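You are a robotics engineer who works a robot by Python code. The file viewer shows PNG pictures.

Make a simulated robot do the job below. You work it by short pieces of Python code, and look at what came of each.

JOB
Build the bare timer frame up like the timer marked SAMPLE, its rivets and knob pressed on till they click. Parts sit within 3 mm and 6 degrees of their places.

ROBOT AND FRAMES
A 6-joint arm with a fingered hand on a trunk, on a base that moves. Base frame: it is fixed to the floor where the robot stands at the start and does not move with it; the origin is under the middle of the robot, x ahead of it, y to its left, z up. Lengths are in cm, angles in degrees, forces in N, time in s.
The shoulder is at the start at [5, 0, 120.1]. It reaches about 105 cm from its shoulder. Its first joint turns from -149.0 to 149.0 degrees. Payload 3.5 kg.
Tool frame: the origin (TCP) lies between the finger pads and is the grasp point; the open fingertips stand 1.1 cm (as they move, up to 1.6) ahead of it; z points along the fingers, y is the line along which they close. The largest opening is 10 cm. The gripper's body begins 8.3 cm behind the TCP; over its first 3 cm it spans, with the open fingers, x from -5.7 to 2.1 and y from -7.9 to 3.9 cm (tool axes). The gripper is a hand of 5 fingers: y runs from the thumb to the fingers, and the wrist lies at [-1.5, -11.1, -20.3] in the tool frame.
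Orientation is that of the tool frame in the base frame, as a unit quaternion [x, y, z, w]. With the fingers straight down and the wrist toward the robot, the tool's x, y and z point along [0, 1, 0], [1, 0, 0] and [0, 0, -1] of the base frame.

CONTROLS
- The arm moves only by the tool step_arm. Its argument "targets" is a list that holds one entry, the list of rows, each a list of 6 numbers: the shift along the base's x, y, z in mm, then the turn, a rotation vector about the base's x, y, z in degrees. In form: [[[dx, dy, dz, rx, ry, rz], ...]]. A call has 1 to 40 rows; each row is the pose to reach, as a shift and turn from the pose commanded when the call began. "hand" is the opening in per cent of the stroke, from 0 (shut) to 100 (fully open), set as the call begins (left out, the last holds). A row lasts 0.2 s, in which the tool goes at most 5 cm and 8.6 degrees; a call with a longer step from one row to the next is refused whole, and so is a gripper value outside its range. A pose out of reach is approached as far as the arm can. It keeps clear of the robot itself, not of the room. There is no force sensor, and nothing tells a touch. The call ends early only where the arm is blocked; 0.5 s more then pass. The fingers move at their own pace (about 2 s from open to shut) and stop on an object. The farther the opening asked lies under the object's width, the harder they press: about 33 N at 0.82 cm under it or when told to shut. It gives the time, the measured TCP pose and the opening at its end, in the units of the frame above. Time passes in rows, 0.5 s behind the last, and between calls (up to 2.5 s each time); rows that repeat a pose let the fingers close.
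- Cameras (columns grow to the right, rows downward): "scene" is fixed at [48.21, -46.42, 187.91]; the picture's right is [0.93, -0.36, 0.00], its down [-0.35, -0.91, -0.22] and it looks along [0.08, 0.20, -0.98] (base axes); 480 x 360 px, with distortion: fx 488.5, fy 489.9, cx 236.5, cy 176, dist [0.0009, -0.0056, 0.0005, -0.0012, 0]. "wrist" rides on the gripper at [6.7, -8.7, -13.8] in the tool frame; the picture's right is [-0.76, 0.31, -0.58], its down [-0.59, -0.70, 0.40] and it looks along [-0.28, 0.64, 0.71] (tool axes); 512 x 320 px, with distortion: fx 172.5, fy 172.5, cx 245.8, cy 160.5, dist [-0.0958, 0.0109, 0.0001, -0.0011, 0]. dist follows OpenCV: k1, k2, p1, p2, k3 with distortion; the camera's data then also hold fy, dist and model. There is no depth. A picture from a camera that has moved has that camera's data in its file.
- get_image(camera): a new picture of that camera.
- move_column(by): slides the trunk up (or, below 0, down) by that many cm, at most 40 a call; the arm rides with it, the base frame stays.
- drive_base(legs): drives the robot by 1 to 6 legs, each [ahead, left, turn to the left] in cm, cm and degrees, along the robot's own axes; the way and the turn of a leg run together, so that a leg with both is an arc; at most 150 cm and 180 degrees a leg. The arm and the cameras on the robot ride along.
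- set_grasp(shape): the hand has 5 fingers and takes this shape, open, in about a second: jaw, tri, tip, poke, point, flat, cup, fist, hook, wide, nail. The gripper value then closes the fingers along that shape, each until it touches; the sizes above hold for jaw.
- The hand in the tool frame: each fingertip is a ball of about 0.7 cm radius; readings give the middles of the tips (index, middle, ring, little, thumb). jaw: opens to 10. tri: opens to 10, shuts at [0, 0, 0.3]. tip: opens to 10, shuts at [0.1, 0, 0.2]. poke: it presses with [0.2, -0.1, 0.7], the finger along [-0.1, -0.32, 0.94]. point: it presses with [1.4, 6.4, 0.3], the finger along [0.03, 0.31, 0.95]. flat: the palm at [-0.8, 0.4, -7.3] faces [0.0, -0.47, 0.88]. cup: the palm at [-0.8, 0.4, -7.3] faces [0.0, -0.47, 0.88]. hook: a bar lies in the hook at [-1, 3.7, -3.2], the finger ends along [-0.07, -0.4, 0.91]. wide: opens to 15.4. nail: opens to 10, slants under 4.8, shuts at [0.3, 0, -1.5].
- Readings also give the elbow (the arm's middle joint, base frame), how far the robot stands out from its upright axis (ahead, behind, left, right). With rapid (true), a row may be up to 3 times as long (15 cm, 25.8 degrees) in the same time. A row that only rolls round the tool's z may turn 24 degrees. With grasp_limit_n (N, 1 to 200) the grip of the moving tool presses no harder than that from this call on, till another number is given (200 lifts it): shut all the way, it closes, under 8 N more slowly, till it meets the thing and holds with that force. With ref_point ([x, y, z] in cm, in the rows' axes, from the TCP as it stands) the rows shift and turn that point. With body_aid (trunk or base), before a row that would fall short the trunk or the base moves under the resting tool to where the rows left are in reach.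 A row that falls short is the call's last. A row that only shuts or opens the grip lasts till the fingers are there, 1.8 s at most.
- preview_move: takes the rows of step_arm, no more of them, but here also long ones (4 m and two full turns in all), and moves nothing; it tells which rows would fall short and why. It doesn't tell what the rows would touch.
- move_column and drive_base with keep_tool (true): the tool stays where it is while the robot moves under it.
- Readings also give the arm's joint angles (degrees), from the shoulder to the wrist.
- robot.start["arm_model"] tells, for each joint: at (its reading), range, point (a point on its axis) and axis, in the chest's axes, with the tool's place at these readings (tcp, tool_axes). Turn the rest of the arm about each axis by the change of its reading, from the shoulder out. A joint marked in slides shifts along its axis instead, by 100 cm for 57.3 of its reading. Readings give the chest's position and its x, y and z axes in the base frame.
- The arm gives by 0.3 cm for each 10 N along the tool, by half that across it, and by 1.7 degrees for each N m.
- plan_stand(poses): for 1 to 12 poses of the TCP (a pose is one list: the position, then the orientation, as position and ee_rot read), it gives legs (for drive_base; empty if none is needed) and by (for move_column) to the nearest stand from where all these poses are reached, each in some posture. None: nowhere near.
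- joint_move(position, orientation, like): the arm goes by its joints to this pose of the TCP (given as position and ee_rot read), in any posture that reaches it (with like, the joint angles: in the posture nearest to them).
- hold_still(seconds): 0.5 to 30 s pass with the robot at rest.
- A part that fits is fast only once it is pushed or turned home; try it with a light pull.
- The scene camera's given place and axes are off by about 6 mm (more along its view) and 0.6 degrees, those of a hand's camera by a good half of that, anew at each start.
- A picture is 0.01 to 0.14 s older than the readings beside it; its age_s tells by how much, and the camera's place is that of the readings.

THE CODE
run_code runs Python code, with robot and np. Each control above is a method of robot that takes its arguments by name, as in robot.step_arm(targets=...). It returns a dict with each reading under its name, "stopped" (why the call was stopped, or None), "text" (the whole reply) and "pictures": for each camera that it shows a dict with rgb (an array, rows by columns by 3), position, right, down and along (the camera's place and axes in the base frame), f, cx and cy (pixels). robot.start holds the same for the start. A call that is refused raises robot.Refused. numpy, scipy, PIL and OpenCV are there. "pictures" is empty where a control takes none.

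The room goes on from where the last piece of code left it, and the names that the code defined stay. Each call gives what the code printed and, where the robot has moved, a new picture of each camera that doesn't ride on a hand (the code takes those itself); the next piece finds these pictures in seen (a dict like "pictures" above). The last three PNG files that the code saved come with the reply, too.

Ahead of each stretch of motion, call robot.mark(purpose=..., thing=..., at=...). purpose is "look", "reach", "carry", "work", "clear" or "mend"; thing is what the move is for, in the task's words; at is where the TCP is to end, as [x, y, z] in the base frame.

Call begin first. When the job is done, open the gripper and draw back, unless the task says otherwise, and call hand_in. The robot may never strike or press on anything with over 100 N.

Request:
begin()

```text
The code runs in /workdir/runs/start0.
time_s: 0.0
position: [22.91, -57.19, 103.69]
ee_rot: [0.707, 0.707, 0.0, 0.0]
grip_width: 10.0
shape: jaw
fingertips: [[0.59, 5.5, -0.06], [-1.06, 5.76, 0.39], [-2.81, 5.62, -0.05], [-4.35, 5.32, -2.1], [0.02, -5.8, 0.31]]
joint angles: [83.3, 93.8, 0.0, 6.4, 36.7, -89.0, -82.4]
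elbow: [10.62, -48.77, 123.57]
trunk travel left (down, up): [-69.6, 1.4]
robot x, y, heading: [-0.09, -0.04, 0.1]
stands out: [31.0, 31.0, 31.0, 63.4]
chest position: [-0.06, -0.09, 119.93]
chest axes: [[1.0, 0.0, 0.0004], [0.0, 1.0, 0.0007], [-0.0004, -0.0007, 1.0]]
at 0 s; pictures: scene
```

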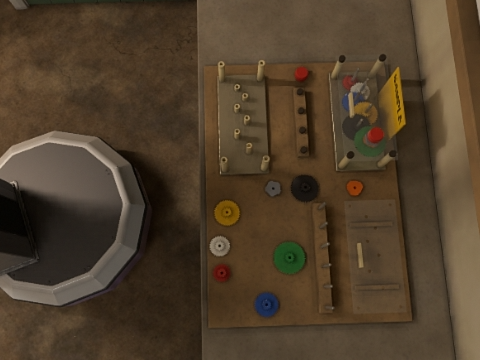

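```python
import cv2, json
from PIL import Image
print({k:v for k,v in robot.start.items() if k not in('pictures',)})
p=robot.get_image(camera='scene')['pictures']['scene']
print({k:v for k,v in p.items() if k!='rgb'})
ims=[robot.get_image(camera='scene')['pictures']['scene']['rgb'].astype(float) for i in range(12)]
S0=np.mean(ims,0)
c=S0[45:335,190:425]
Image.fromarray(cv2.resize(np.clip(c*1.5,0,255).astype(np.uint8),None,fx=5,fy=5,interpolation=cv2.INTER_CUBIC)).save('a.png')
w=robot.get_image(camera='wrist')['pictures']['wrist']
print({k:v for k,v in w.items() if k!='rgb'})
Image.fromarray(cv2.resize(w['rgb'],None,fx=3,fy=3,interpolation=cv2.INTER_CUBIC)).save('b.png')
```

```text
{'stopped': None, 'text': 'time_s: 0.0\nposition: [22.91, -57.19, 103.69]\nee_rot: [0.707, 0.707, 0.0, 0.0]\ngrip_width: 10.0\nshape: jaw\nfingertips: [[0.59, 5.5, -0.06], [-1.06, 5.76, 0.39], [-2.81, 5.62, -0.05], [-4.35, 5.32, -2.1], [0.02, -5.8, 0.31]]\njoint angles: [83.3, 93.8, 0.0, 6.4, 36.7, -89.0, -82.4]\nelbow: [10.62, -48.77, 123.57]\ntrunk travel left (down, up): [-69.6, 1.4]\nrobot x, y, heading: [-0.09, -0.04, 0.1]\nstands out: [31.0, 31.0, 31.0, 63.4]\nchest position: [-0.06, -0.09, 119.93]\nchest axes: [[1.0, 0.0, 0.0004], [0.0, 1.0, 0.0007], [-0.0004, -0.0007, 1.0]]', 'time_s': 0.0, 'position': [22.91, -57.19, 103.69], 'ee_rot': [0.707, 0.707, 0.0, 0.0], 'grip_width': 10.0, 'shape': 'jaw', 'fingertips': [[0.59, 5.5, -0.06], [-1.06, 5.76, 0.39], [-2.81, 5.62, -0.05], [-4.35, 5.32, -2.1], [0.02, -5.8, 0.31]], 'joint angles': [83.3, 93.8, 0.0, 6.4, 36.7, -89.0, -82.4], 'elbow': [10.62, -48.77, 123.57], 'trunk travel left (down, up)': [-69.6, 1.4], 'robot x, y, heading': [-0.09, -0.04, 0.1], 'stands out': [31.0, 31.0, 31.0, 63.4], 'chest position': [-0.06, -0.09, 119.93], 'chest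 axes': [[1.0, 0.0, 0.0004], [0.0, 1.0, 0.0007], [-0.0004, -0.0007, 1.0]], 'arm_model': {'at': [83.32, 93.83, 0.0, 6.37, 36.71, -89.05, -82.36], 'range': [[-147.0, 147.0], [38.0, 138.0], [0.0, 0.0], [0.0, 19.0], [-164.0, 164.0], [-115.0, 115.0], [-172.0, 172.0]], 'point': [[5.04, 0.08, -12.97], [5.04, 0.09, 0.03], [9.22, -35.59, 2.46], [10.74, -48.59, 3.34], [10.74, -48.59, 3.34], [11.9, -58.49, 4.02], [15.82, -58.5, -1.18]], 'axis': [[-0.0004, -0.0007, -1.0], [-0.9932, -0.1163, 0.0004], [0.0, 0.0, 0.0], [0.1161, -0.991, 0.0674], [0.1161, -0.991, 0.0674], [-0.7918, -0.1333, -0.5961], [0.6016, -0.0007, -0.7988]], 'slides': [False, False, False, True, False, False, False], 'tcp': [23.02, -57.01, -16.28], 'tool_axes': [[0.0001, 1.0, -0.0007], [1.0, -0.0001, -0.0003], [-0.0003, -0.0007, -1.0]]}}
{'position': array([ 48.21, -46.42, 187.91]), 'right': array([ 0.9348, -0.3553,  0.    ]), 'down': array([-0.3468, -0.9125, -0.217 ]), 'along': array([ 0.0771,  0.2029, -0.9762]), 'f': 488.5, 'cx': 236.5, 'cy': 176.0, 'fy': 489.9, 'dist': array([ 0.0009, -0.0056,  0.0005, -0.0012,  0.    ]), 'model': 'radial', 'age_s': 0.095}
{'position': array([ 14.26, -50.42, 117.48]), 'right': array([ 0.3049, -0.7581,  0.5764]), 'down': array([-0.7033, -0.5874, -0.4005]), 'along': array([ 0.6423, -0.2833, -0.7122]), 'f': 172.5, 'cx': 245.8, 'cy': 160.5, 'fy': 172.5, 'dist': array([-0.0958,  0.0109,  0.0001, -0.0011,  0.    ]), 'model': 'radial', 'age_s': 0.075}
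at 0 s; pictures: a.png, b.png
```

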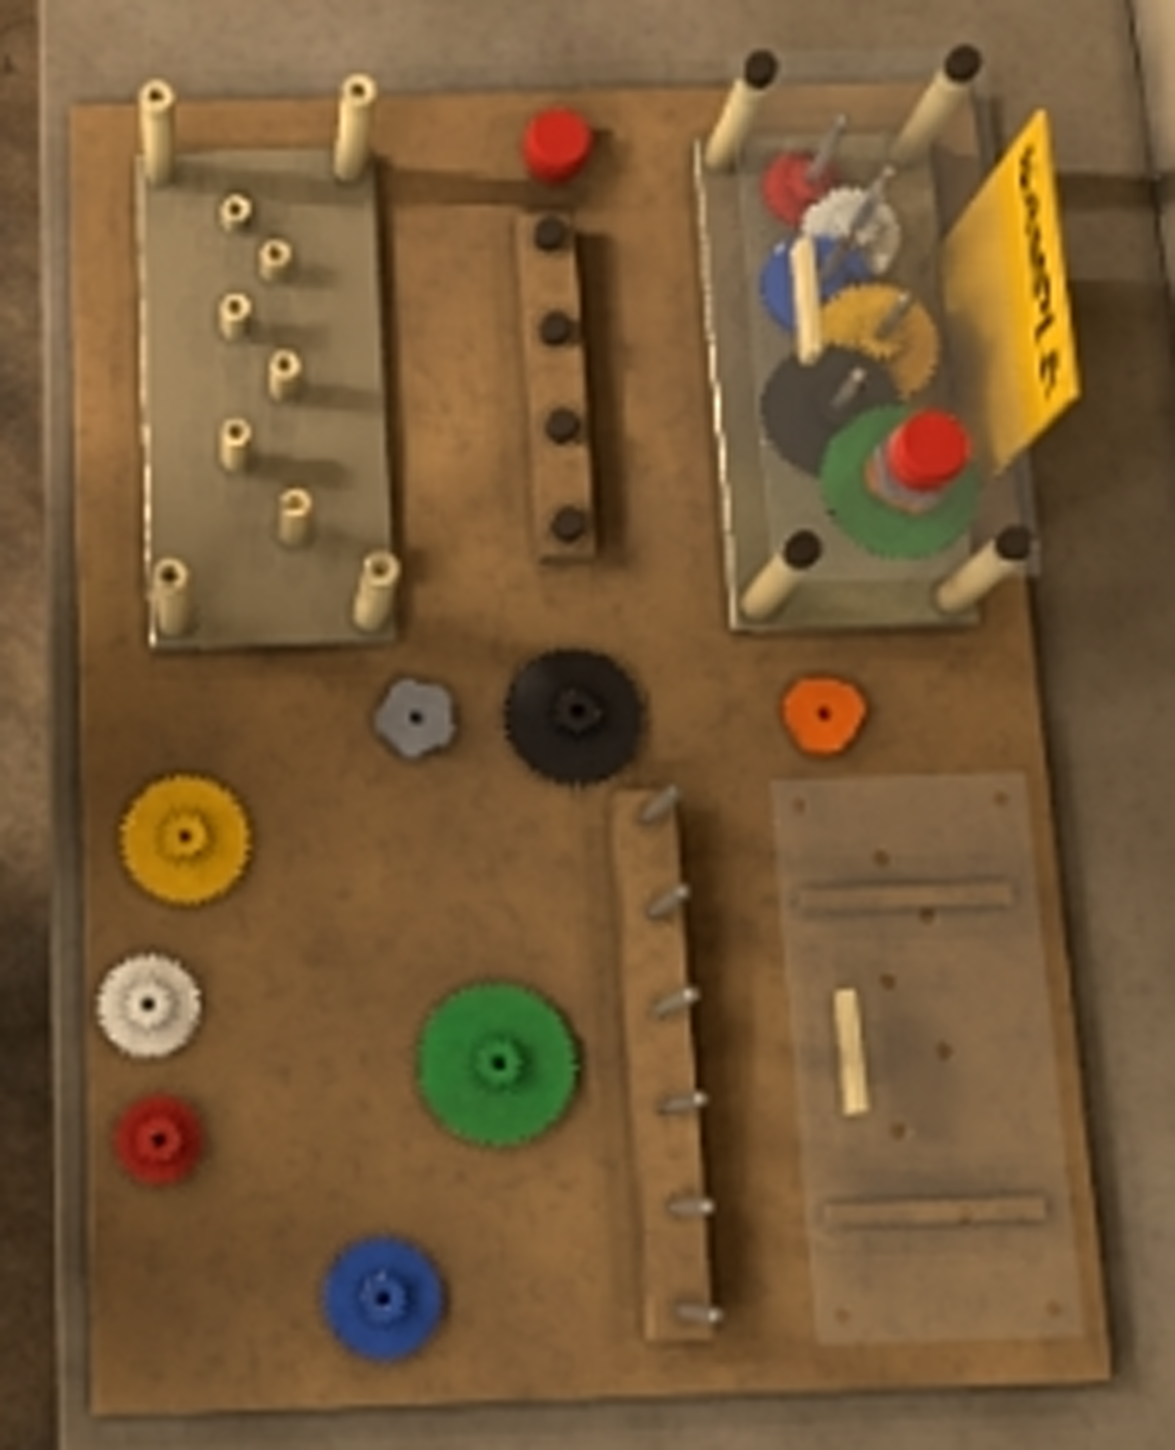

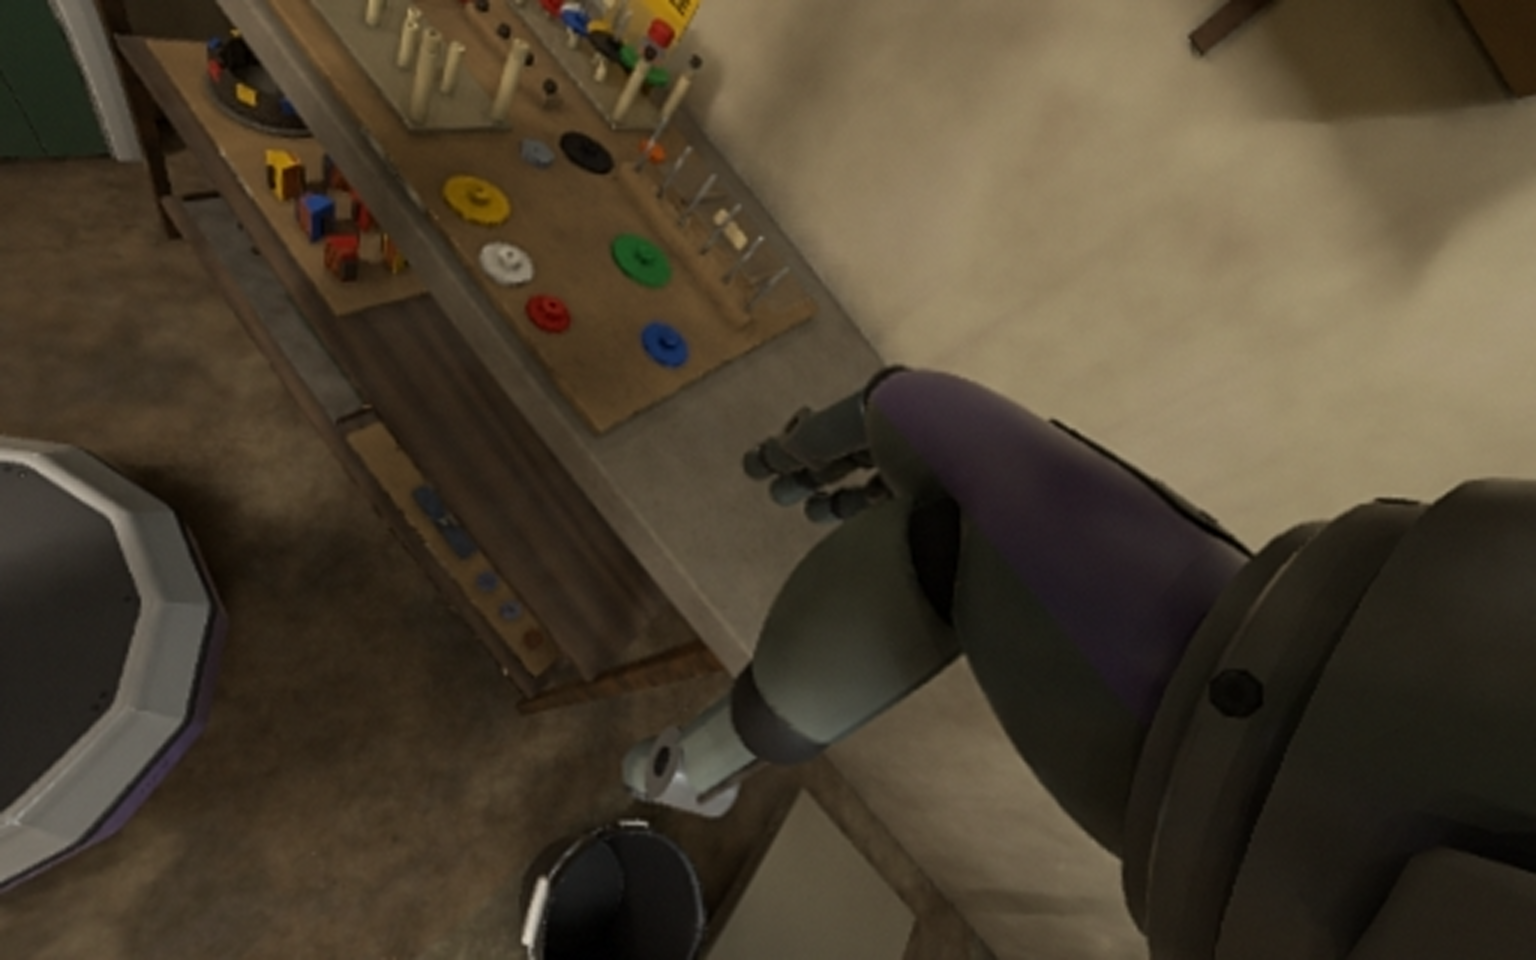

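```python
def grab(cam,n=10):
    ps=[robot.get_image(camera=cam)['pictures'][cam] for i in range(n)]
    p=dict(ps[-1]); p['rgb']=np.mean([q['rgb'].astype(np.float32) for q in ps],0); return p
def show(p,box=None,s=4,name='a.png',gain=1.3,gamma=1.0,grid=0,pts=None):
    im=p['rgb'] if isinstance(p,dict) else p
    if box is None: box=(0,0,im.shape[1],im.shape[0])
    x0,y0,x1,y1=[int(b) for b in box]
    x0=max(x0,0);y0=max(y0,0)
    c=np.clip(im[y0:y1,x0:x1]*gain/255.,0,1)**gamma*255
    c=np.clip(cv2.resize(c.astype(np.float32),None,fx=s,fy=s,interpolation=cv2.INTER_CUBIC),0,255).astype(np.uint8).copy()
    if grid:
        for x in range((x0//grid+1)*grid,x1,grid):
            X=int((x-x0+.5)*s); cv2.line(c,(X,0),(X,8),(0,255,255),1); cv2.putText(c,str(x),(X-12,20),0,0.4,(0,255,255),1)
        for y in range((y0//grid+1)*grid,y1,grid):
            Y=int((y-y0+.5)*s); cv2.line(c,(0,Y),(8,Y),(0,255,255),1); cv2.putText(c,str(y),(10,Y+4),0,0.4,(0,255,255),1)
    if pts is not None:
        for q in pts:
            X=int(round((q[0]-x0+.5)*s-.5));Y=int(round((q[1]-y0+.5)*s-.5))
            cv2.drawMarker(c,(X,Y),(255,0,255),cv2.MARKER_CROSS,7,1)
    Image.fromarray(c).save(name)
    return c
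SC0=grab('scene',30); W0=grab('wrist',30)
show(SC0,(320,45,415,180),10,'a.png',1.5,0.9,10)
show(W0,(110,0,280,150),8,'b.png',1.6,0.9,10)
show(SC0,(205,50,320,205),9,'c.png',1.5,0.9,10)
```

```text
at 0 s; pictures: a.png, b.png, c.png
```

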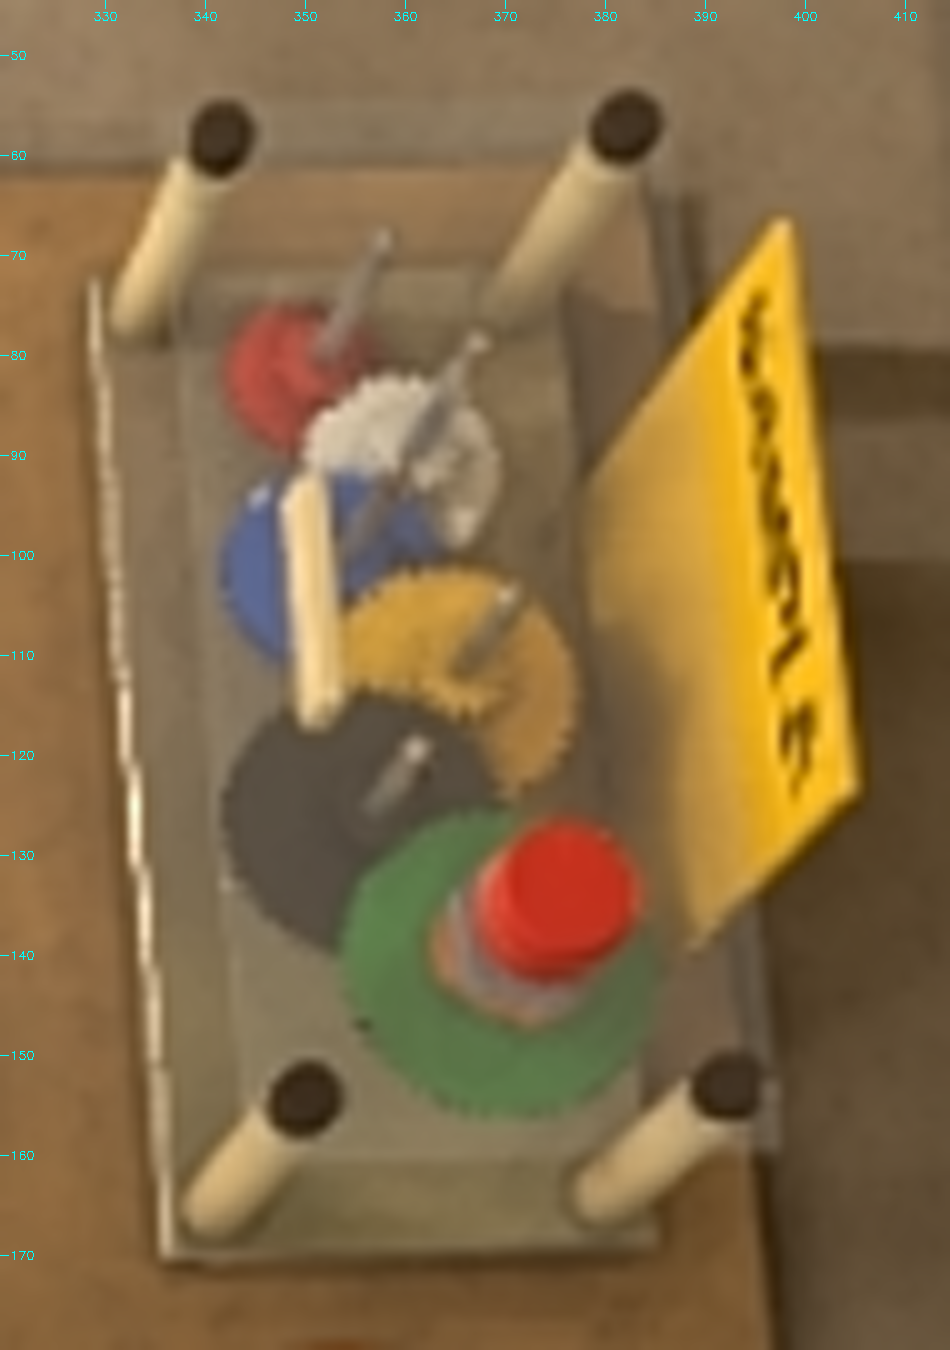

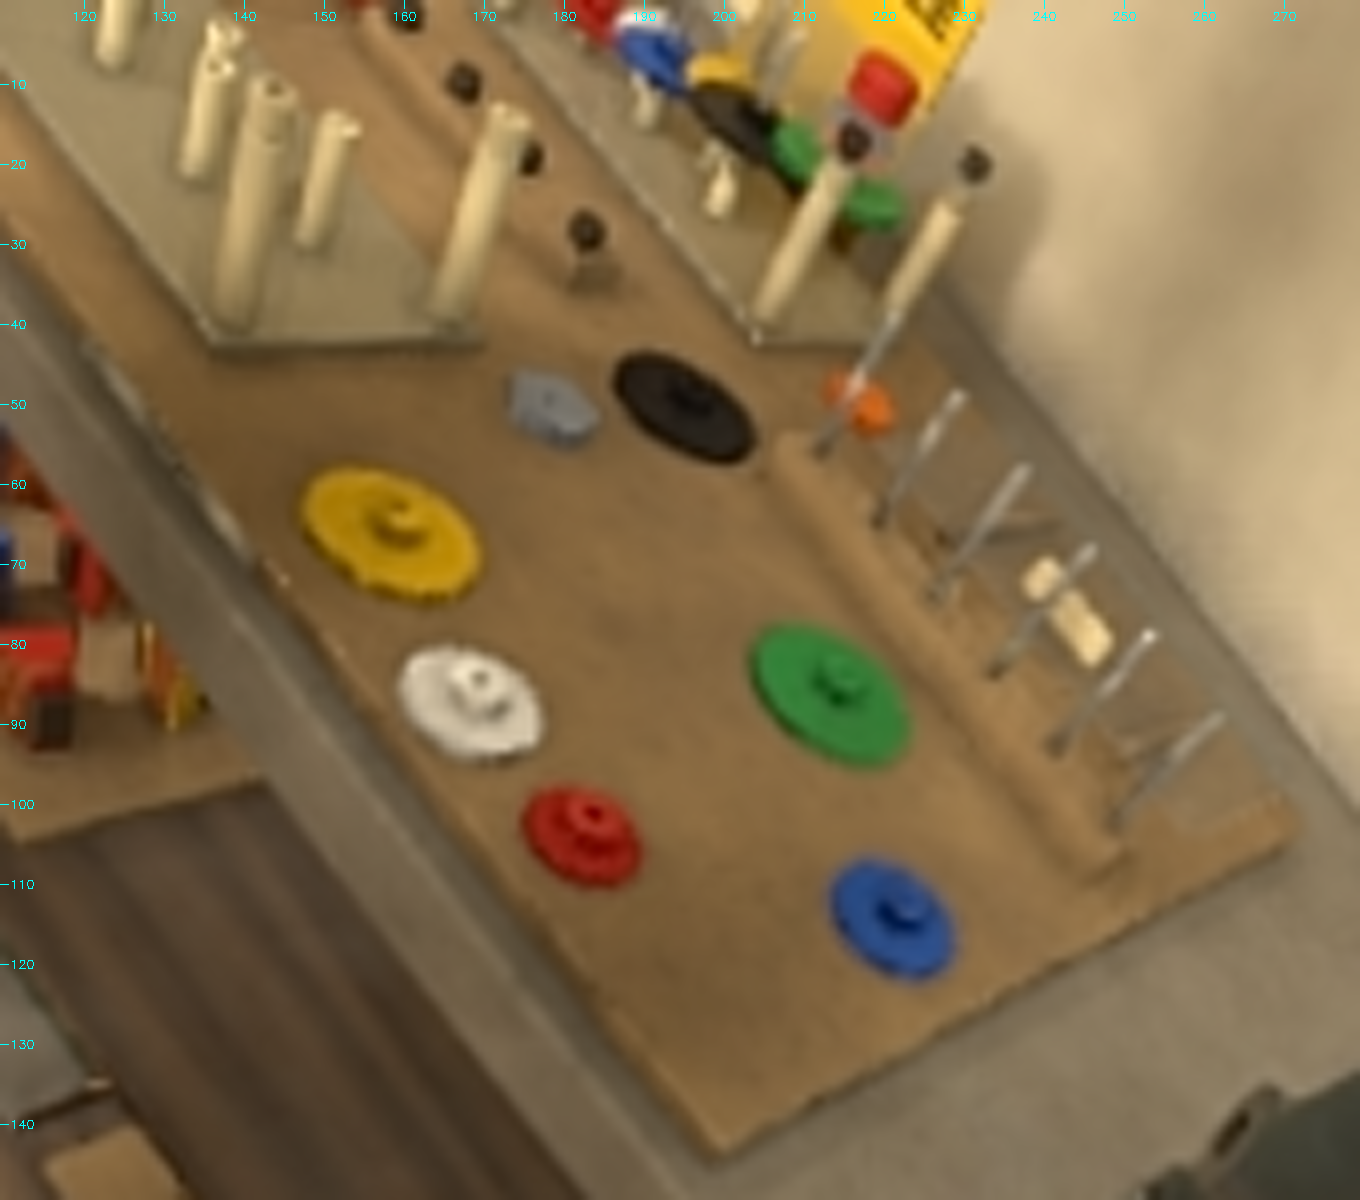

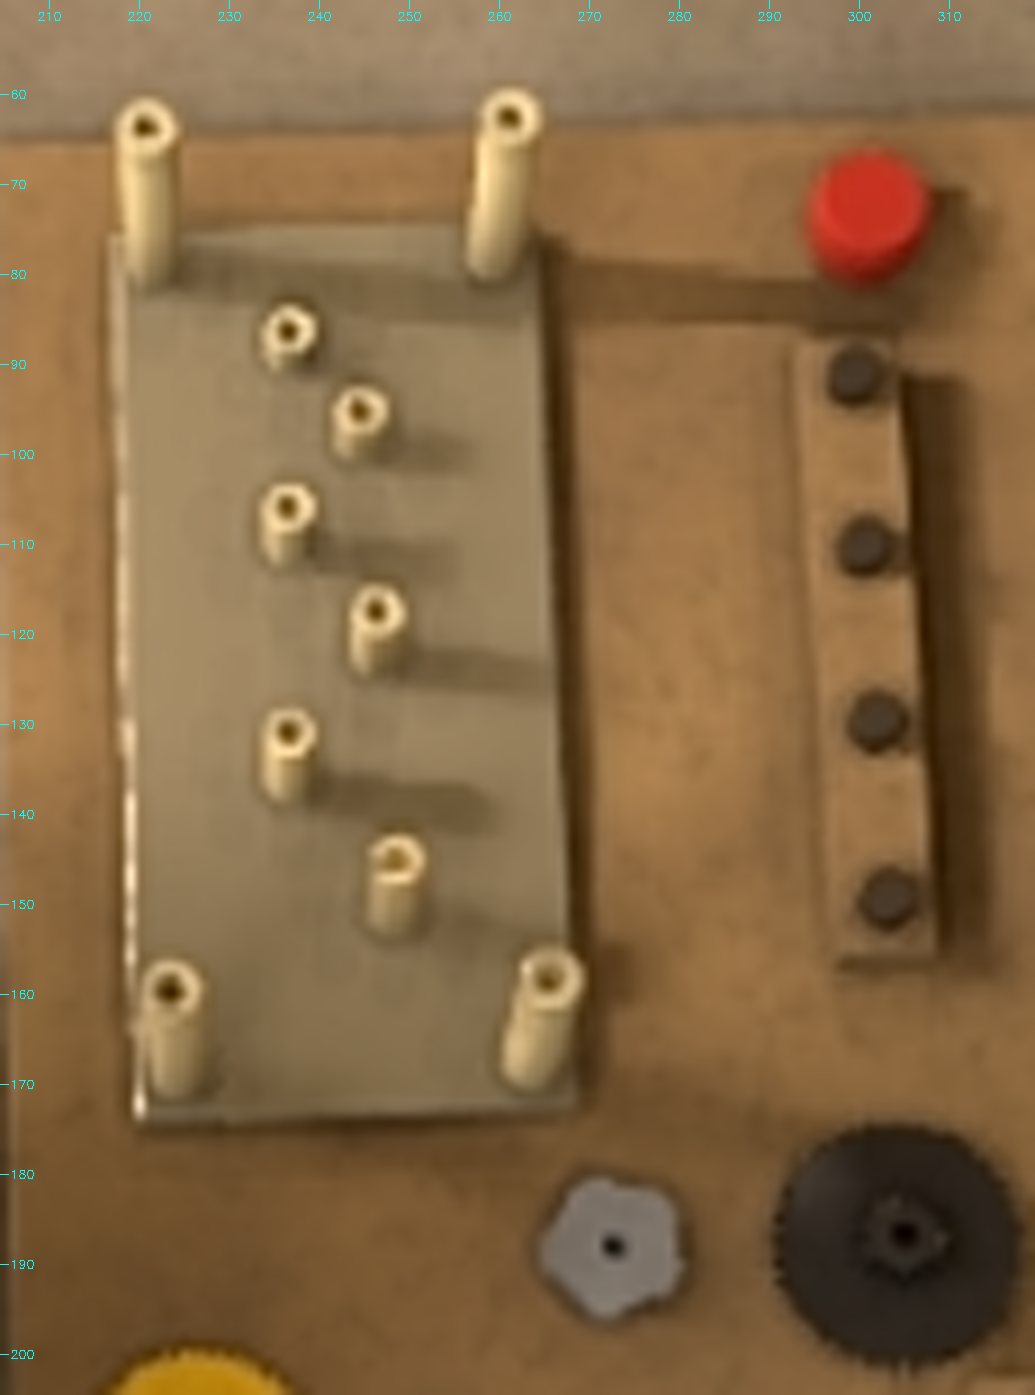

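```python
from scipy.spatial.transform import Rotation as Rot
from scipy.optimize import least_squares
def camR(p): 
    M=np.array([p['right'],p['down'],p['along']]).T
    u,s,vt=np.linalg.svd(M); return u@vt
def Kof(p): return np.array([[p['f'],0,p['cx']],[0,p['fy'],p['cy']],[0,0,1.]])
def proj(p,X):
    X=np.atleast_2d(np.array(X,float)); c=(X-p['position'])@camR(p)
    x=c[:,0]/c[:,2];y=c[:,1]/c[:,2];k1,k2,p1,p2,k3=p['dist'];r2=x*x+y*y
    d=1+k1*r2+k2*r2**2+k3*r2**3
    xd=x*d+2*p1*x*y+p2*(r2+2*x*x); yd=y*d+p1*(r2+2*y*y)+2*p2*x*y
    return np.stack([p['f']*xd+p['cx'],p['fy']*yd+p['cy']],1)
def ray(p,uv):
    q=cv2.undistortPointsIter(np.array(uv,float).reshape(-1,1,2),Kof(p),np.array(p['dist']),None,None,(3,100,1e-9)).reshape(-1,2)
    d=np.c_[q,np.ones(len(q))]@camR(p).T; return d/np.linalg.norm(d,axis=1)[:,None]
def onz(p,uv,z):
    d=ray(p,uv); t=(z-p['position'][2])/d[:,2]; return p['position']+d*t[:,None]
def tri(obs):
    A=np.zeros((3,3));b=np.zeros(3)
    for p,uv in obs:
        d=ray(p,uv)[0];M=np.eye(3)-np.outer(d,d);A+=M;b+=M@p['position']
    X=np.linalg.solve(A,b); return X,[np.round(proj(p,X)[0]-uv,1) for p,uv in obs]
np.set_printoptions(precision=2,suppress=True,linewidth=150)
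show(SC0,(200,170,315,335),8,'a.png',1.5,0.9,10)
show(SC0,(300,170,420,335),8,'b.png',1.5,0.9,10)
for n,a,b in [('yellow',(226.5,211.7),(159.5,63)),('white',(219,245.3),(169.5,84.3)),('red',(221.3,272.3),(183.5,101.3)),('green',(289.2,257),(215,84)),('blue',(266,304),(222.5,112)),('gray',(272.7,188),(178,49.3)),('corner',(208,328),(199.3,144.5)),('corner2',(411.5,320.5),(272,103)),('postNL',(223.4,159.5),(143.7,10.7)),('postNR',(265.5,158.2),(173,14)),('b6',(248.5,145),(152,15)),('rivet4',(303.2,149.4),(183,28.3)),('pin6',(332.5,307.7),(262,89)),('pin5',(331,286),(253,79)),('srivNL',(350,154.4),(216,17)),('srivNR',(392.2,153.2),(231.5,20)),('fcorner',(220,174),(136,42.5))]:
    print(n,*tri([(SC0,a),(W0,b)]))
```

```text
yellow [ 51.49 -31.34  85.44] [array([-0.8, -0.9]), array([1. , 0.6])]
white [ 47.56 -37.29  85.55] [array([-1. , -1.3]), array([1.3, 0.8])]
red [ 46.1  -42.52  85.4 ] [array([-1.1, -1.8]), array([1.6, 1. ])]
green [ 60.41 -44.64  85.12] [array([-0.9, -1.7]), array([1.1, 0.8])]
blue [ 52.47 -51.57  85.19] [array([-1. , -2.4]), array([1.5, 1.1])]
gray [ 62.6  -29.82  84.61] [array([-1.2, -1.4]), array([1.2, 0.8])]
corner [ 39.72 -51.85  83.68] [array([-0.9, -2.4]), array([1.8, 1.2])]
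corner2 [ 79.5  -65.27  83.17] [array([-1.1, -3.2]), array([1.2, 1. ])]
postNL [ 54.41 -22.31  92.43] [array([-0.6, -0.5]), array([0.7, 0.5])]
postNR [ 62.47 -25.01  92.31] [array([-0.7, -0.7]), array([0.7, 0.5])]
b6 [ 60.68 -20.44  89.09] [array([-0.4, -0.4]), array([0.4, 0.3])]
rivet4 [ 71.82 -24.65  85.84] [array([-0.6, -0.7]), array([0.5, 0.4])]
pin6 [ 63.68 -56.35  92.6 ] [array([-0.8, -2.2]), array([1.1, 0.9])]
pin5 [ 65.01 -52.54  92.32] [array([-1. , -2.4]), array([1.3, 1. ])]
srivNL [ 78.49 -30.43  93.22] [array([-0.8, -1.1]), array([0.7, 0.6])]
srivNR [ 86.55 -33.24  93.2 ] [array([-0.7, -1. ]), array([0.5, 0.5])]
fcorner [ 53.06 -23.01  84.58] [array([-1. , -0.8]), array([1.1, 0.6])]
at 0 s; pictures: a.png, b.png
```

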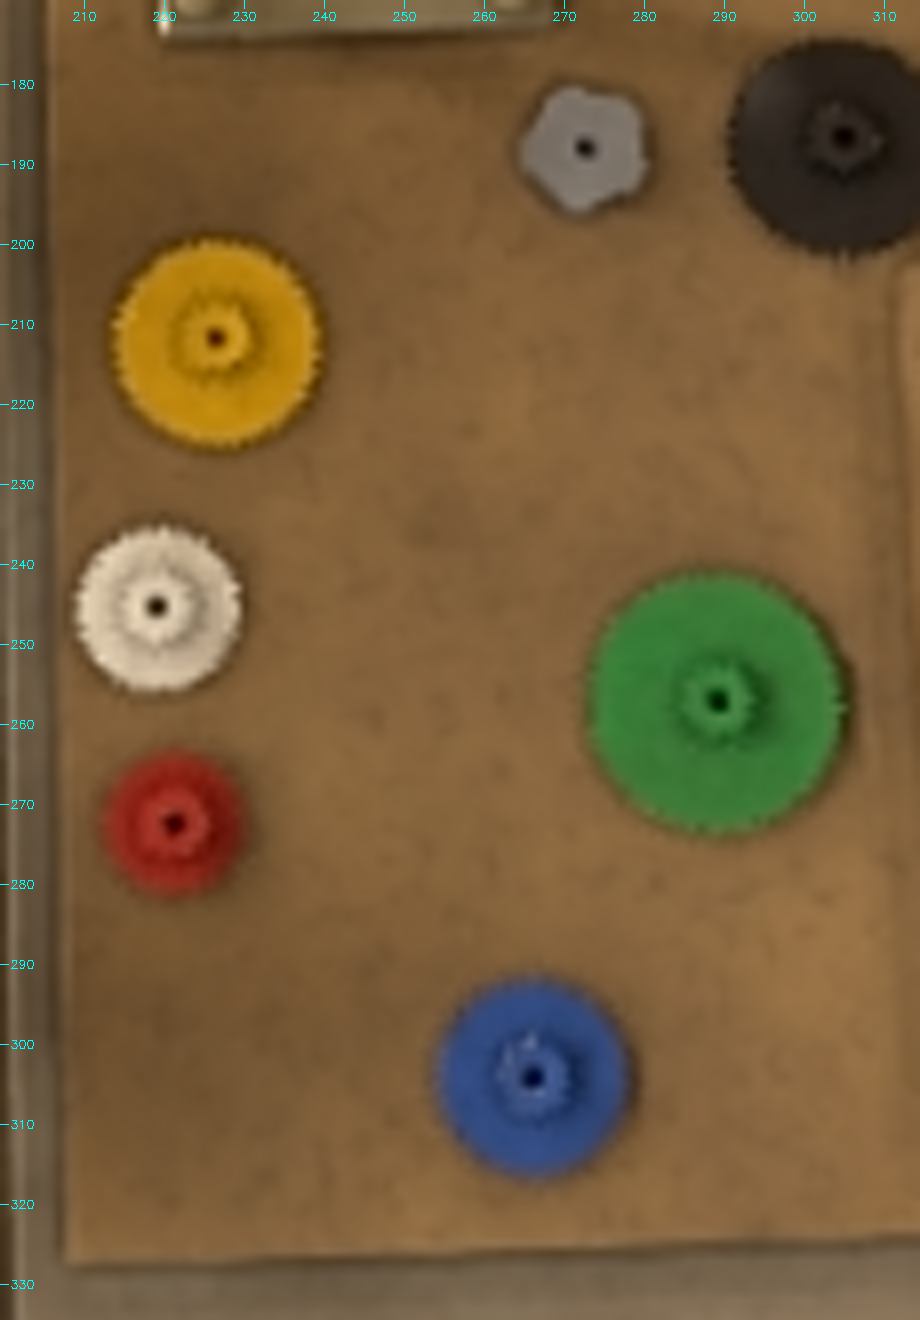

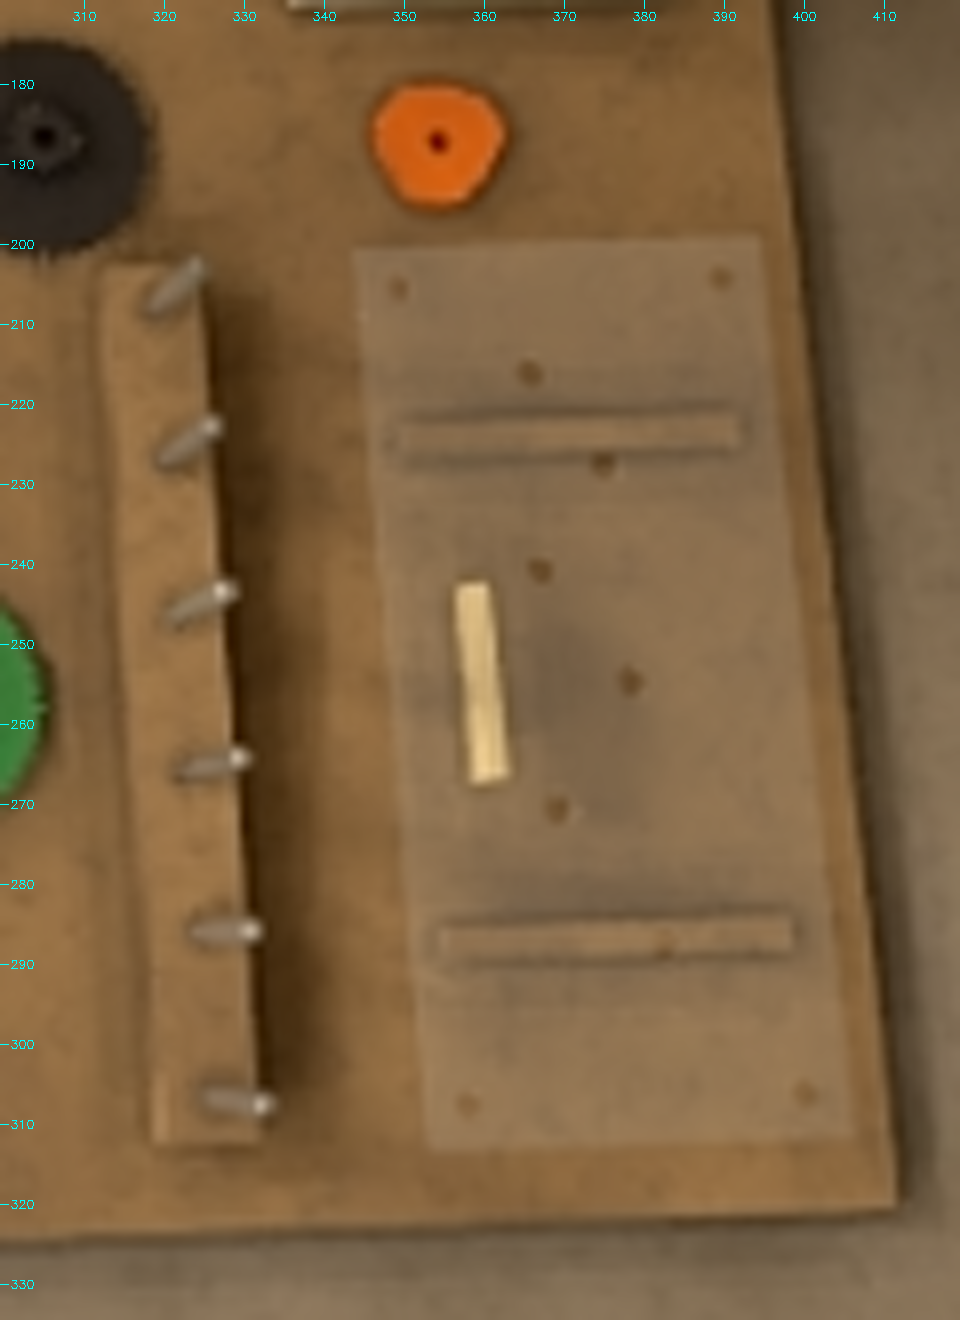

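```python
show(W0,(200,25,280,115),14,'a.png',1.6,0.9,10)
for a,b in zip([(324.3,202.8),(326,222.8),(327.4,243.5),(329.4,264.3),(330.6,285.8),(332.3,307.5)],[(222.5,38),(229,49),(237.3,58),(246,68),(253,79),(262,89)]):
    print(*tri([(SC0,a),(W0,b)]))
for a,b in zip([(318.3,208),(319.5,226.8),(321,246.5),(322,266.3),(324,286),(325.2,306.6)],[(212,56),(219.2,64.7),(226.3,74),(233.7,83.3),(241.4,93),(249,102)]):
    print(*tri([(SC0,a),(W0,b)]))
print(onz(SC0,[(220.7,63.6),(261.1,62.5),(223.4,159.5),(265.5,158.2)],92.4))
print(onz(SC0,[(236.6,86.3),(244.5,95.2),(236.5,105.8),(246.3,117.5),(236.6,130.8),(248.5,145)],88))
def Rtool(yaw,tilt=0):
    R0=np.array([[0,1,0],[1,0,0],[0,0,-1.]]).T
    return Rot.from_euler('z',yaw,degrees=True).as_matrix()@Rot.from_euler('y',-tilt,degrees=True).as_matrix()@R0
q=Rot.from_matrix(Rtool(-19)).as_quat()
for P in [(63.7,-56.3,92),(58,-8,92),(46,-42,85),(76,-13,85),(78,-34,85),(74,-50,87)]:
    print(P,robot.plan_stand(poses=[list(P)+list(q)])['text'])
```

```text
[ 69.87 -37.63  93.09] [array([-0.7, -1.1]), array([0.7, 0.6])]
[ 68.79 -41.24  92.39] [array([-0.9, -1.5]), array([0.9, 0.8])]
[ 67.41 -44.97  92.7 ] [array([-1.1, -1.9]), array([1.1, 0.9])]
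[ 66.22 -48.79  92.79] [array([-0.9, -1.8]), array([1. , 0.8])]
[ 64.95 -52.5   92.35] [array([-1. , -2.3]), array([1.2, 1. ])]
[ 63.66 -56.32  92.61] [array([-0.7, -2.1]), array([1. , 0.8])]
[ 69.84 -37.57  86.19] [array([-0.7, -1. ]), array([0.7, 0.5])]
[ 68.52 -41.25  86.28] [array([-0.8, -1.3]), array([0.8, 0.6])]
[ 67.24 -45.    86.19] [array([-1. , -1.8]), array([1. , 0.8])]
[ 65.87 -48.73  86.25] [array([-1., -2.]), array([1.1, 0.9])]
[ 64.77 -52.52  86.12] [array([-0.8, -2. ]), array([1. , 0.8])]
[ 63.4  -56.23  86.34] [array([-0.9, -2.4]), array([1.2, 1. ])]
[[ 61.25  -2.73  92.4 ]
 [ 69.32  -5.52  92.4 ]
 [ 54.49 -22.45  92.4 ]
 [ 62.53 -25.22  92.4 ]]
[[ 63.24  -6.95  88.  ]
 [ 64.11  -9.49  88.  ]
 [ 61.62 -11.15  88.  ]
 [ 62.64 -14.38  88.  ]
 [ 59.63 -16.43  88.  ]
 [ 60.88 -20.27  88.  ]]
(63.7, -56.3, 92) legs: [[7.5, -7.5, 0.0]]
by: 0.0
(58, -8, 92) legs: [[-7.5, 0.0, 0.0]]
by: 0.0
(46, -42, 85) legs: []
by: 0.0
(76, -13, 85) legs: []
by: 0.0
(78, -34, 85) legs: [[7.5, 0.0, 0.0]]
by: 0.0
(74, -50, 87) legs: [[7.5, -7.5, 0.0]]
by: 0.0
at 0 s; pictures: scene, a.png
```

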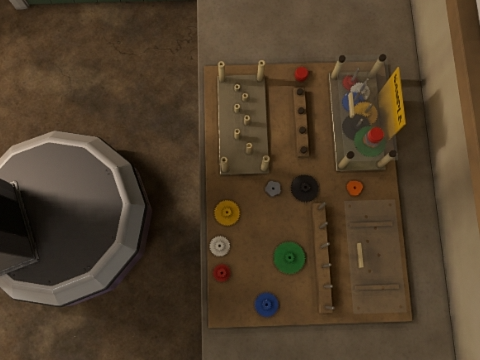

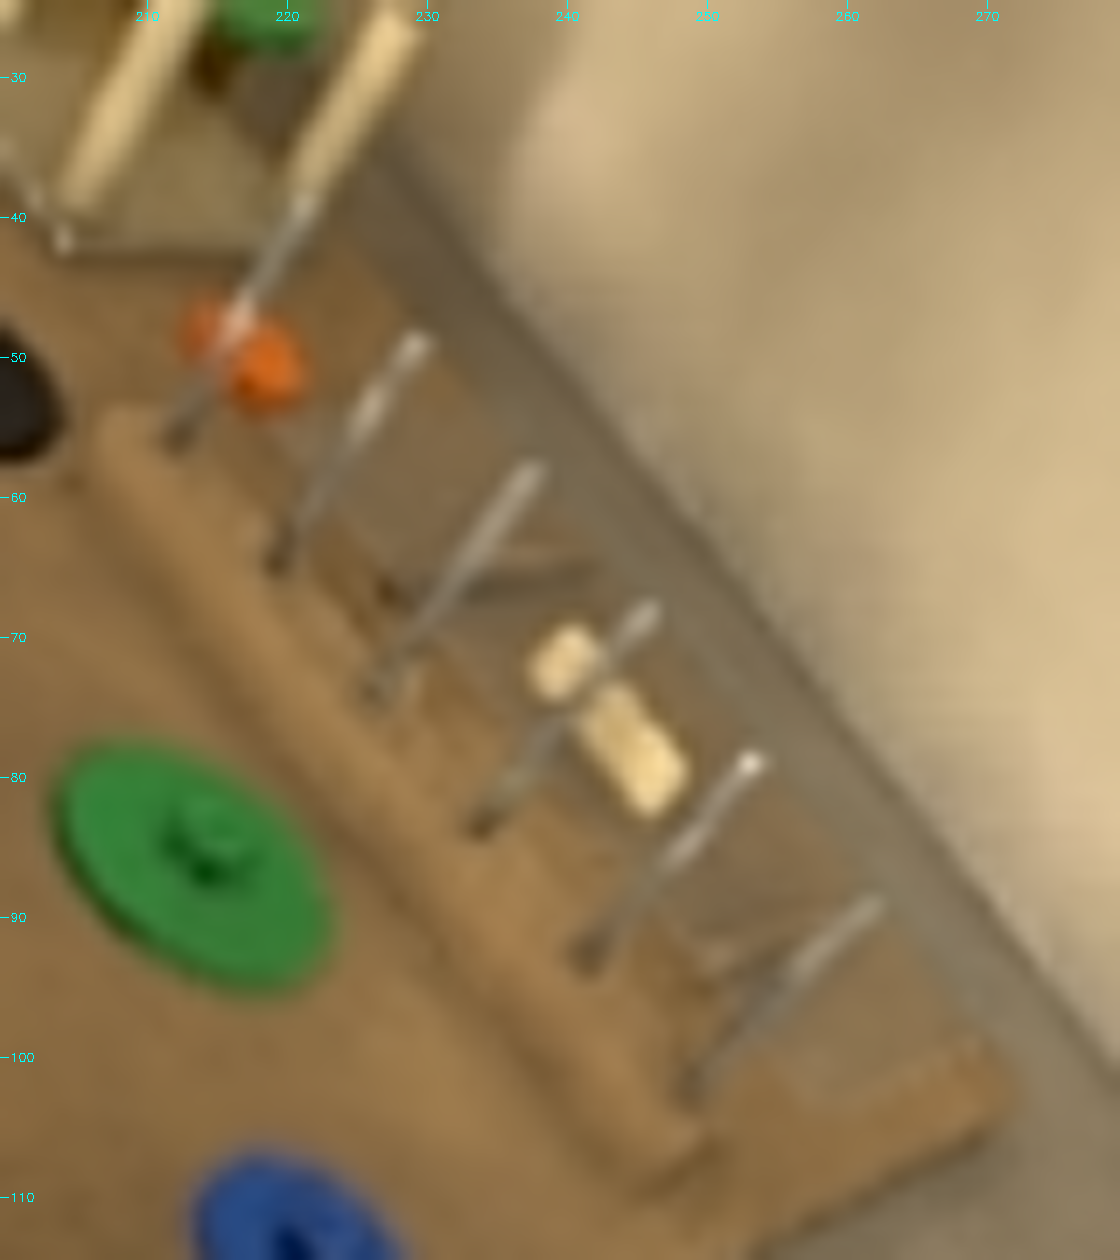

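```python
AM=robot.start['arm_model']
def fk(q,chest=np.array([0,0,119.93]),head=0):
    R=np.eye(3);t=np.zeros(3)
    for i in range(7):
        a=np.array(AM['axis'][i]);p=np.array(AM['point'][i]);d=q[i]-AM['at'][i]
        if np.linalg.norm(a)<.5: continue
        a=a/np.linalg.norm(a)
        if AM['slides'][i]: Ri=np.eye(3);ti=a*d*100/57.3
        else: Ri=Rot.from_rotvec(a*np.radians(d)).as_matrix();ti=p-Ri@p
        t=R@ti+t;R=R@Ri
    H=Rot.from_euler('z',head,degrees=True).as_matrix()
    return H@(R@np.array(AM['tcp'])+t)+chest,H@R@np.array(AM['tool_axes']).T
def ik(P,Rm,q0=None,**k):
    q0=np.array(AM['at'] if q0 is None else q0,float); idx=[0,1,3,4,5,6]
    def f(x):
        q=q0.copy();q[idx]=x;p,R=fk(q,**k)
        return np.r_[p-P,20*Rot.from_matrix(R@Rm.T).as_rotvec()]
    r=least_squares(f,q0[idx]);q=q0.copy();q[idx]=r.x;return q,np.abs(r.fun).max()
def rows_to(P,Rm,cur=None):
    cur=cur or robot.start
    return [[list((np.array(P)-cur['position'])*10)+list(np.degrees(Rot.from_matrix(Rm@Rot.from_quat(cur['ee_rot']).as_matrix().T).as_rotvec()))]]
for P in [(63.7,-56.3,92),(63.7,-56.3,102),(63,-7,92),(63,-7,102),(54,-22,93),(54,-22,102),(61,-3,93),(61,-3,102),(46,-42,85),(46,-42,100),(51,-31,85),(51,-31,100),(76,-13,85),(78,-34,85),(74,-50,87)]:
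    print(P,*ik(np.array(P),Rtool(-19),q0=[30,90,0,6,0,-60,0]))
    print('   ',robot.preview_move(targets=rows_to(P,Rtool(-19)))['text'][:400])
```

```text
(63.7, -56.3, 92) [ 48.67  83.92   0.    14.07  21.99 -52.82 -38.15] 1.4210854715202004e-14
    every row is in reach
fingertips at the last pose, as now bent (base frame): [[69.2, -57.4, 92.0], [68.8, -59.1, 91.6], [68.2, -60.7, 92.0], [67.4, -62.0, 94.1], [58.3, -54.3, 91.7]]
(63.7, -56.3, 102) [ 48.67  91.84   0.    13.86  20.11 -60.21 -34.75] 2.1316282072803006e-14
    every row is in reach
fingertips at the last pose, as now bent (base frame): [[69.2, -57.4, 102.0], [68.8, -59.1, 101.6], [68.2, -60.7, 102.0], [67.4, -62.0, 104.1], [58.3, -54.3, 101.7]]
(63, -7, 92) [  5.94  80.79   0.    -0.1  -11.06 -45.04  18.38] 1.0658141036401503e-13
    would fall short: row 1 (row 1: joint 3 at its end (1 is at the shoulder); short by 49.1 cm and 15.0 degrees; the last pose is in reach with the trunk moved by -20.0 cm; with body_aid the robot looks for a place from which the rows are in reach)
fingertips at the last pose, as now bent (base frame): [[68.5, -8.1, 92.0], [68.1, -9.8, 91.6], [67.5, -11.4, 92.0], [66.7, -12.7, 94.1], [57.6, -5.0, 91.
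(63, -7, 102) [  5.94  92.85   0.    -0.42  -9.32 -56.9   15.63] 4.973799150320701e-14
    would fall short: row 1 (row 1: joint 3 at its end (1 is at the shoulder); short by 48.3 cm and 14.0 degrees; the last pose is in reach with the trunk moved by -10.0 cm; with body_aid the robot looks for a place from which the rows are in reach)
fingertips at the last pose, as now bent (base frame): [[68.5, -8.1, 102.0], [68.1, -9.8, 101.6], [67.5, -11.4, 102.0], [66.7, -12.7, 104.1], [57.6, -5.0,
(54, -22, 93) [ 27.65  81.15   0.    -2.66   7.42 -44.71 -12.19] 2.283684352732962e-11
    would fall short: row 1 (row 1: joint 3 at its end (1 is at the shoulder); short by 31.3 cm and 12.0 degrees; the last pose is in reach with the trunk moved by -30.0 cm; with body_aid the robot looks for a place from which the rows are in reach)
fingertips at the last pose, as now bent (base frame): [[59.5, -23.1, 93.0], [59.1, -24.8, 92.6], [58.5, -26.4, 93.0], [57.7, -27.7, 95.1], [48.6, -20.0, 
(54, -22, 102) [ 27.66  93.12   0.    -2.92   6.26 -56.59 -10.36] 2.842170943040401e-14
    would fall short: row 1 (row 1: joint 3 at its end (1 is at the shoulder); short by 30.3 cm and 12.0 degrees; the last pose is in reach with the trunk moved by -20.0 cm; with body_aid the robot looks for a place from which the rows are in reach)
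fingertips at the last pose, as now bent (base frame): [[59.5, -23.1, 102.0], [59.1, -24.8, 101.6], [58.5, -26.4, 102.0], [57.7, -27.7, 104.1], [48.6, -20
(61, -3, 93) [  1.13  81.59   0.    -1.46 -14.64 -46.87  24.59] 5.8264504332328215e-12
    would fall short: row 1 (row 1: joint 3 at its end (1 is at the shoulder); short by 52.4 cm and 15.0 degrees; the last pose is in reach with the trunk moved by -25.0 cm; with body_aid the robot looks for a place from which the rows are in reach)
fingertips at the last pose, as now bent (base frame): [[66.5, -4.1, 93.0], [66.1, -5.8, 92.6], [65.5, -7.4, 93.0], [64.7, -8.7, 95.1], [55.6, -1.0, 92.7]
(61, -3, 102) [  1.13  92.99   0.    -1.71 -12.56 -57.96  21.2 ] 1.6626700016786344e-12
    would fall short: row 1 (row 1: joint 3 at its end (1 is at the shoulder); short by 51.6 cm and 15.0 degrees; the last pose is in reach with the trunk moved by -15.0 cm; with body_aid the robot looks for a place from which the rows are in reach)
fingertips at the last pose, as now bent (base frame): [[66.5, -4.1, 102.0], [66.1, -5.8, 101.6], [65.5, -7.4, 102.0], [64.7, -8.7, 104.1], [55.6, -1.0, 1
(46, -42, 85) [ 53.08  73.59   0.     2.29  28.37 -45.29 -49.16] 2.6036193844213e-11
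    every row is in reach
fingertips at the last pose, as now bent (base frame): [[51.5, -43.1, 85.0], [51.1, -44.8, 84.6], [50.5, -46.4, 85.0], [49.7, -47.7, 87.1], [40.6, -40.0, 84.7]]
(46, -42, 100) [ 53.09  90.36   0.     1.08  22.84 -60.46 -40.11] 2.842170943040401e-14
    every row is in reach
fingertips at the last pose, as now bent (base frame): [[51.5, -43.1, 100.0], [51.1, -44.8, 99.6], [50.5, -46.4, 100.0], [49.7, -47.7, 102.1], [40.6, -40.0, 99.7]]
(51, -31, 85) [ 39.56  72.06   0.    -0.2   19.86 -38.56 -32.42] 5.684341886080802e-14
    would fall short: row 1 (row 1: joint 3 at its end (1 is at the shoulder); short by 19.0 cm and 8.0 degrees; the last pose is in reach with the trunk moved by -35.0 cm; with body_aid the robot looks for a place from which the rows are in reach)
fingertips at the last pose, as now bent (base frame): [[56.5, -32.1, 85.0], [56.1, -33.8, 84.6], [55.5, -35.4, 85.0], [54.7, -36.7, 87.1], [45.6, -29.0, 8
(51, -31, 100) [ 39.57  90.41   0.    -1.52  14.79 -56.11 -25.04] 1.3255458952698973e-09
    would fall short: row 1 (row 1: joint 3 at its end (1 is at the shoulder); short by 19.0 cm and 9.0 degrees; the last pose is in reach with the trunk moved by -20.0 cm; with body_aid the robot looks for a place from which the rows are in reach)
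fingertips at the last pose, as now bent (base frame): [[56.5, -32.1, 100.0], [56.1, -33.8, 99.6], [55.5, -35.4, 100.0], [54.7, -36.7, 102.1], [45.6, -29.0
(76, -13, 85) [ 10.28  76.48   0.     8.4   -8.11 -40.07  13.23] 8.391509709326783e-11
    every row is in reach
fingertips at the last pose, as now bent (base frame): [[81.5, -14.1, 85.0], [81.1, -15.8, 84.6], [80.5, -17.4, 85.0], [79.7, -18.7, 87.1], [70.6, -11.0, 84.7]]
(78, -34, 85) [ 27.23  78.11   0.    13.29   7.48 -41.64 -12.17] 3.24874349644233e-10
    every row is in reach
fingertips at the last pose, as now bent (base frame): [[83.5, -35.1, 85.0], [83.1, -36.8, 84.6], [82.5, -38.4, 85.0], [81.7, -39.7, 87.1], [72.6, -32.0, 84.7]]
(74, -50, 87) [ 39.56  80.43   0.    16.18  16.97 -46.5  -28.52] 1.9924755179090425e-09
    every row is in reach
fingertips at the last pose, as now bent (base frame): [[79.5, -51.1, 87.0], [79.1, -52.8, 86.6], [78.5, -54.4, 87.0], [77.7, -55.7, 89.1], [68.6, -48.0, 86.7]]
at 0 s; pictures: scene
```

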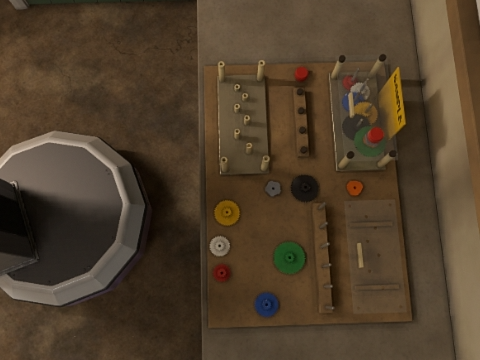

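```python
pts=[(63.7,-56.3,92),(63,-7,102),(54.5,-22.5,98),(61,-3,98),(46,-42.5,85),(46,-42.5,98),(47.5,-37.3,98),(51.5,-31.3,98),(77,-10,85),(78.5,-35.5,85),(72,-50,87),(57.5,-12,98)]
Rm=Rtool(-19)
Wp=np.array([np.array(P)+Rm@np.array([-1.5,-11.1,-20.3]) for P in pts])
best=[]
for bx in np.arange(-20,1,1.):
    for by in np.arange(-25,15,1.):
        d=np.linalg.norm(Wp-np.array([bx+5,by,120]),axis=1)
        best.append((min(d.min()-48,81-d.max()),bx,by,d.min(),d.max()))
best.sort(reverse=True); print(np.array(best[:10]))
print(np.array(sorted([b for b in best if b[0]>2.0],key=lambda b:np.hypot(b[1],b[2]))[:8]))
show(SC0,None,3,'a.png',1.8,0.8)
```

```text
[[  2.16 -10.    -7.    50.16  78.64]
 [  1.95  -9.    -5.    49.95  78.87]
 [  1.92 -11.    -9.    49.92  78.81]
 [  1.87 -11.    -8.    50.45  79.13]
 [  1.84 -10.    -6.    50.61  79.16]
 [  1.78 -12.   -11.    49.78  79.16]
 [  1.66  -8.    -3.    49.66  79.16]
 [  1.65  -9.    -6.    49.65  78.33]
 [  1.61 -10.    -8.    49.61  78.2 ]
 [  1.58  -9.    -4.    50.26  79.42]]
[[  2.16 -10.    -7.    50.16  78.64]]
at 0 s; pictures: a.png
```

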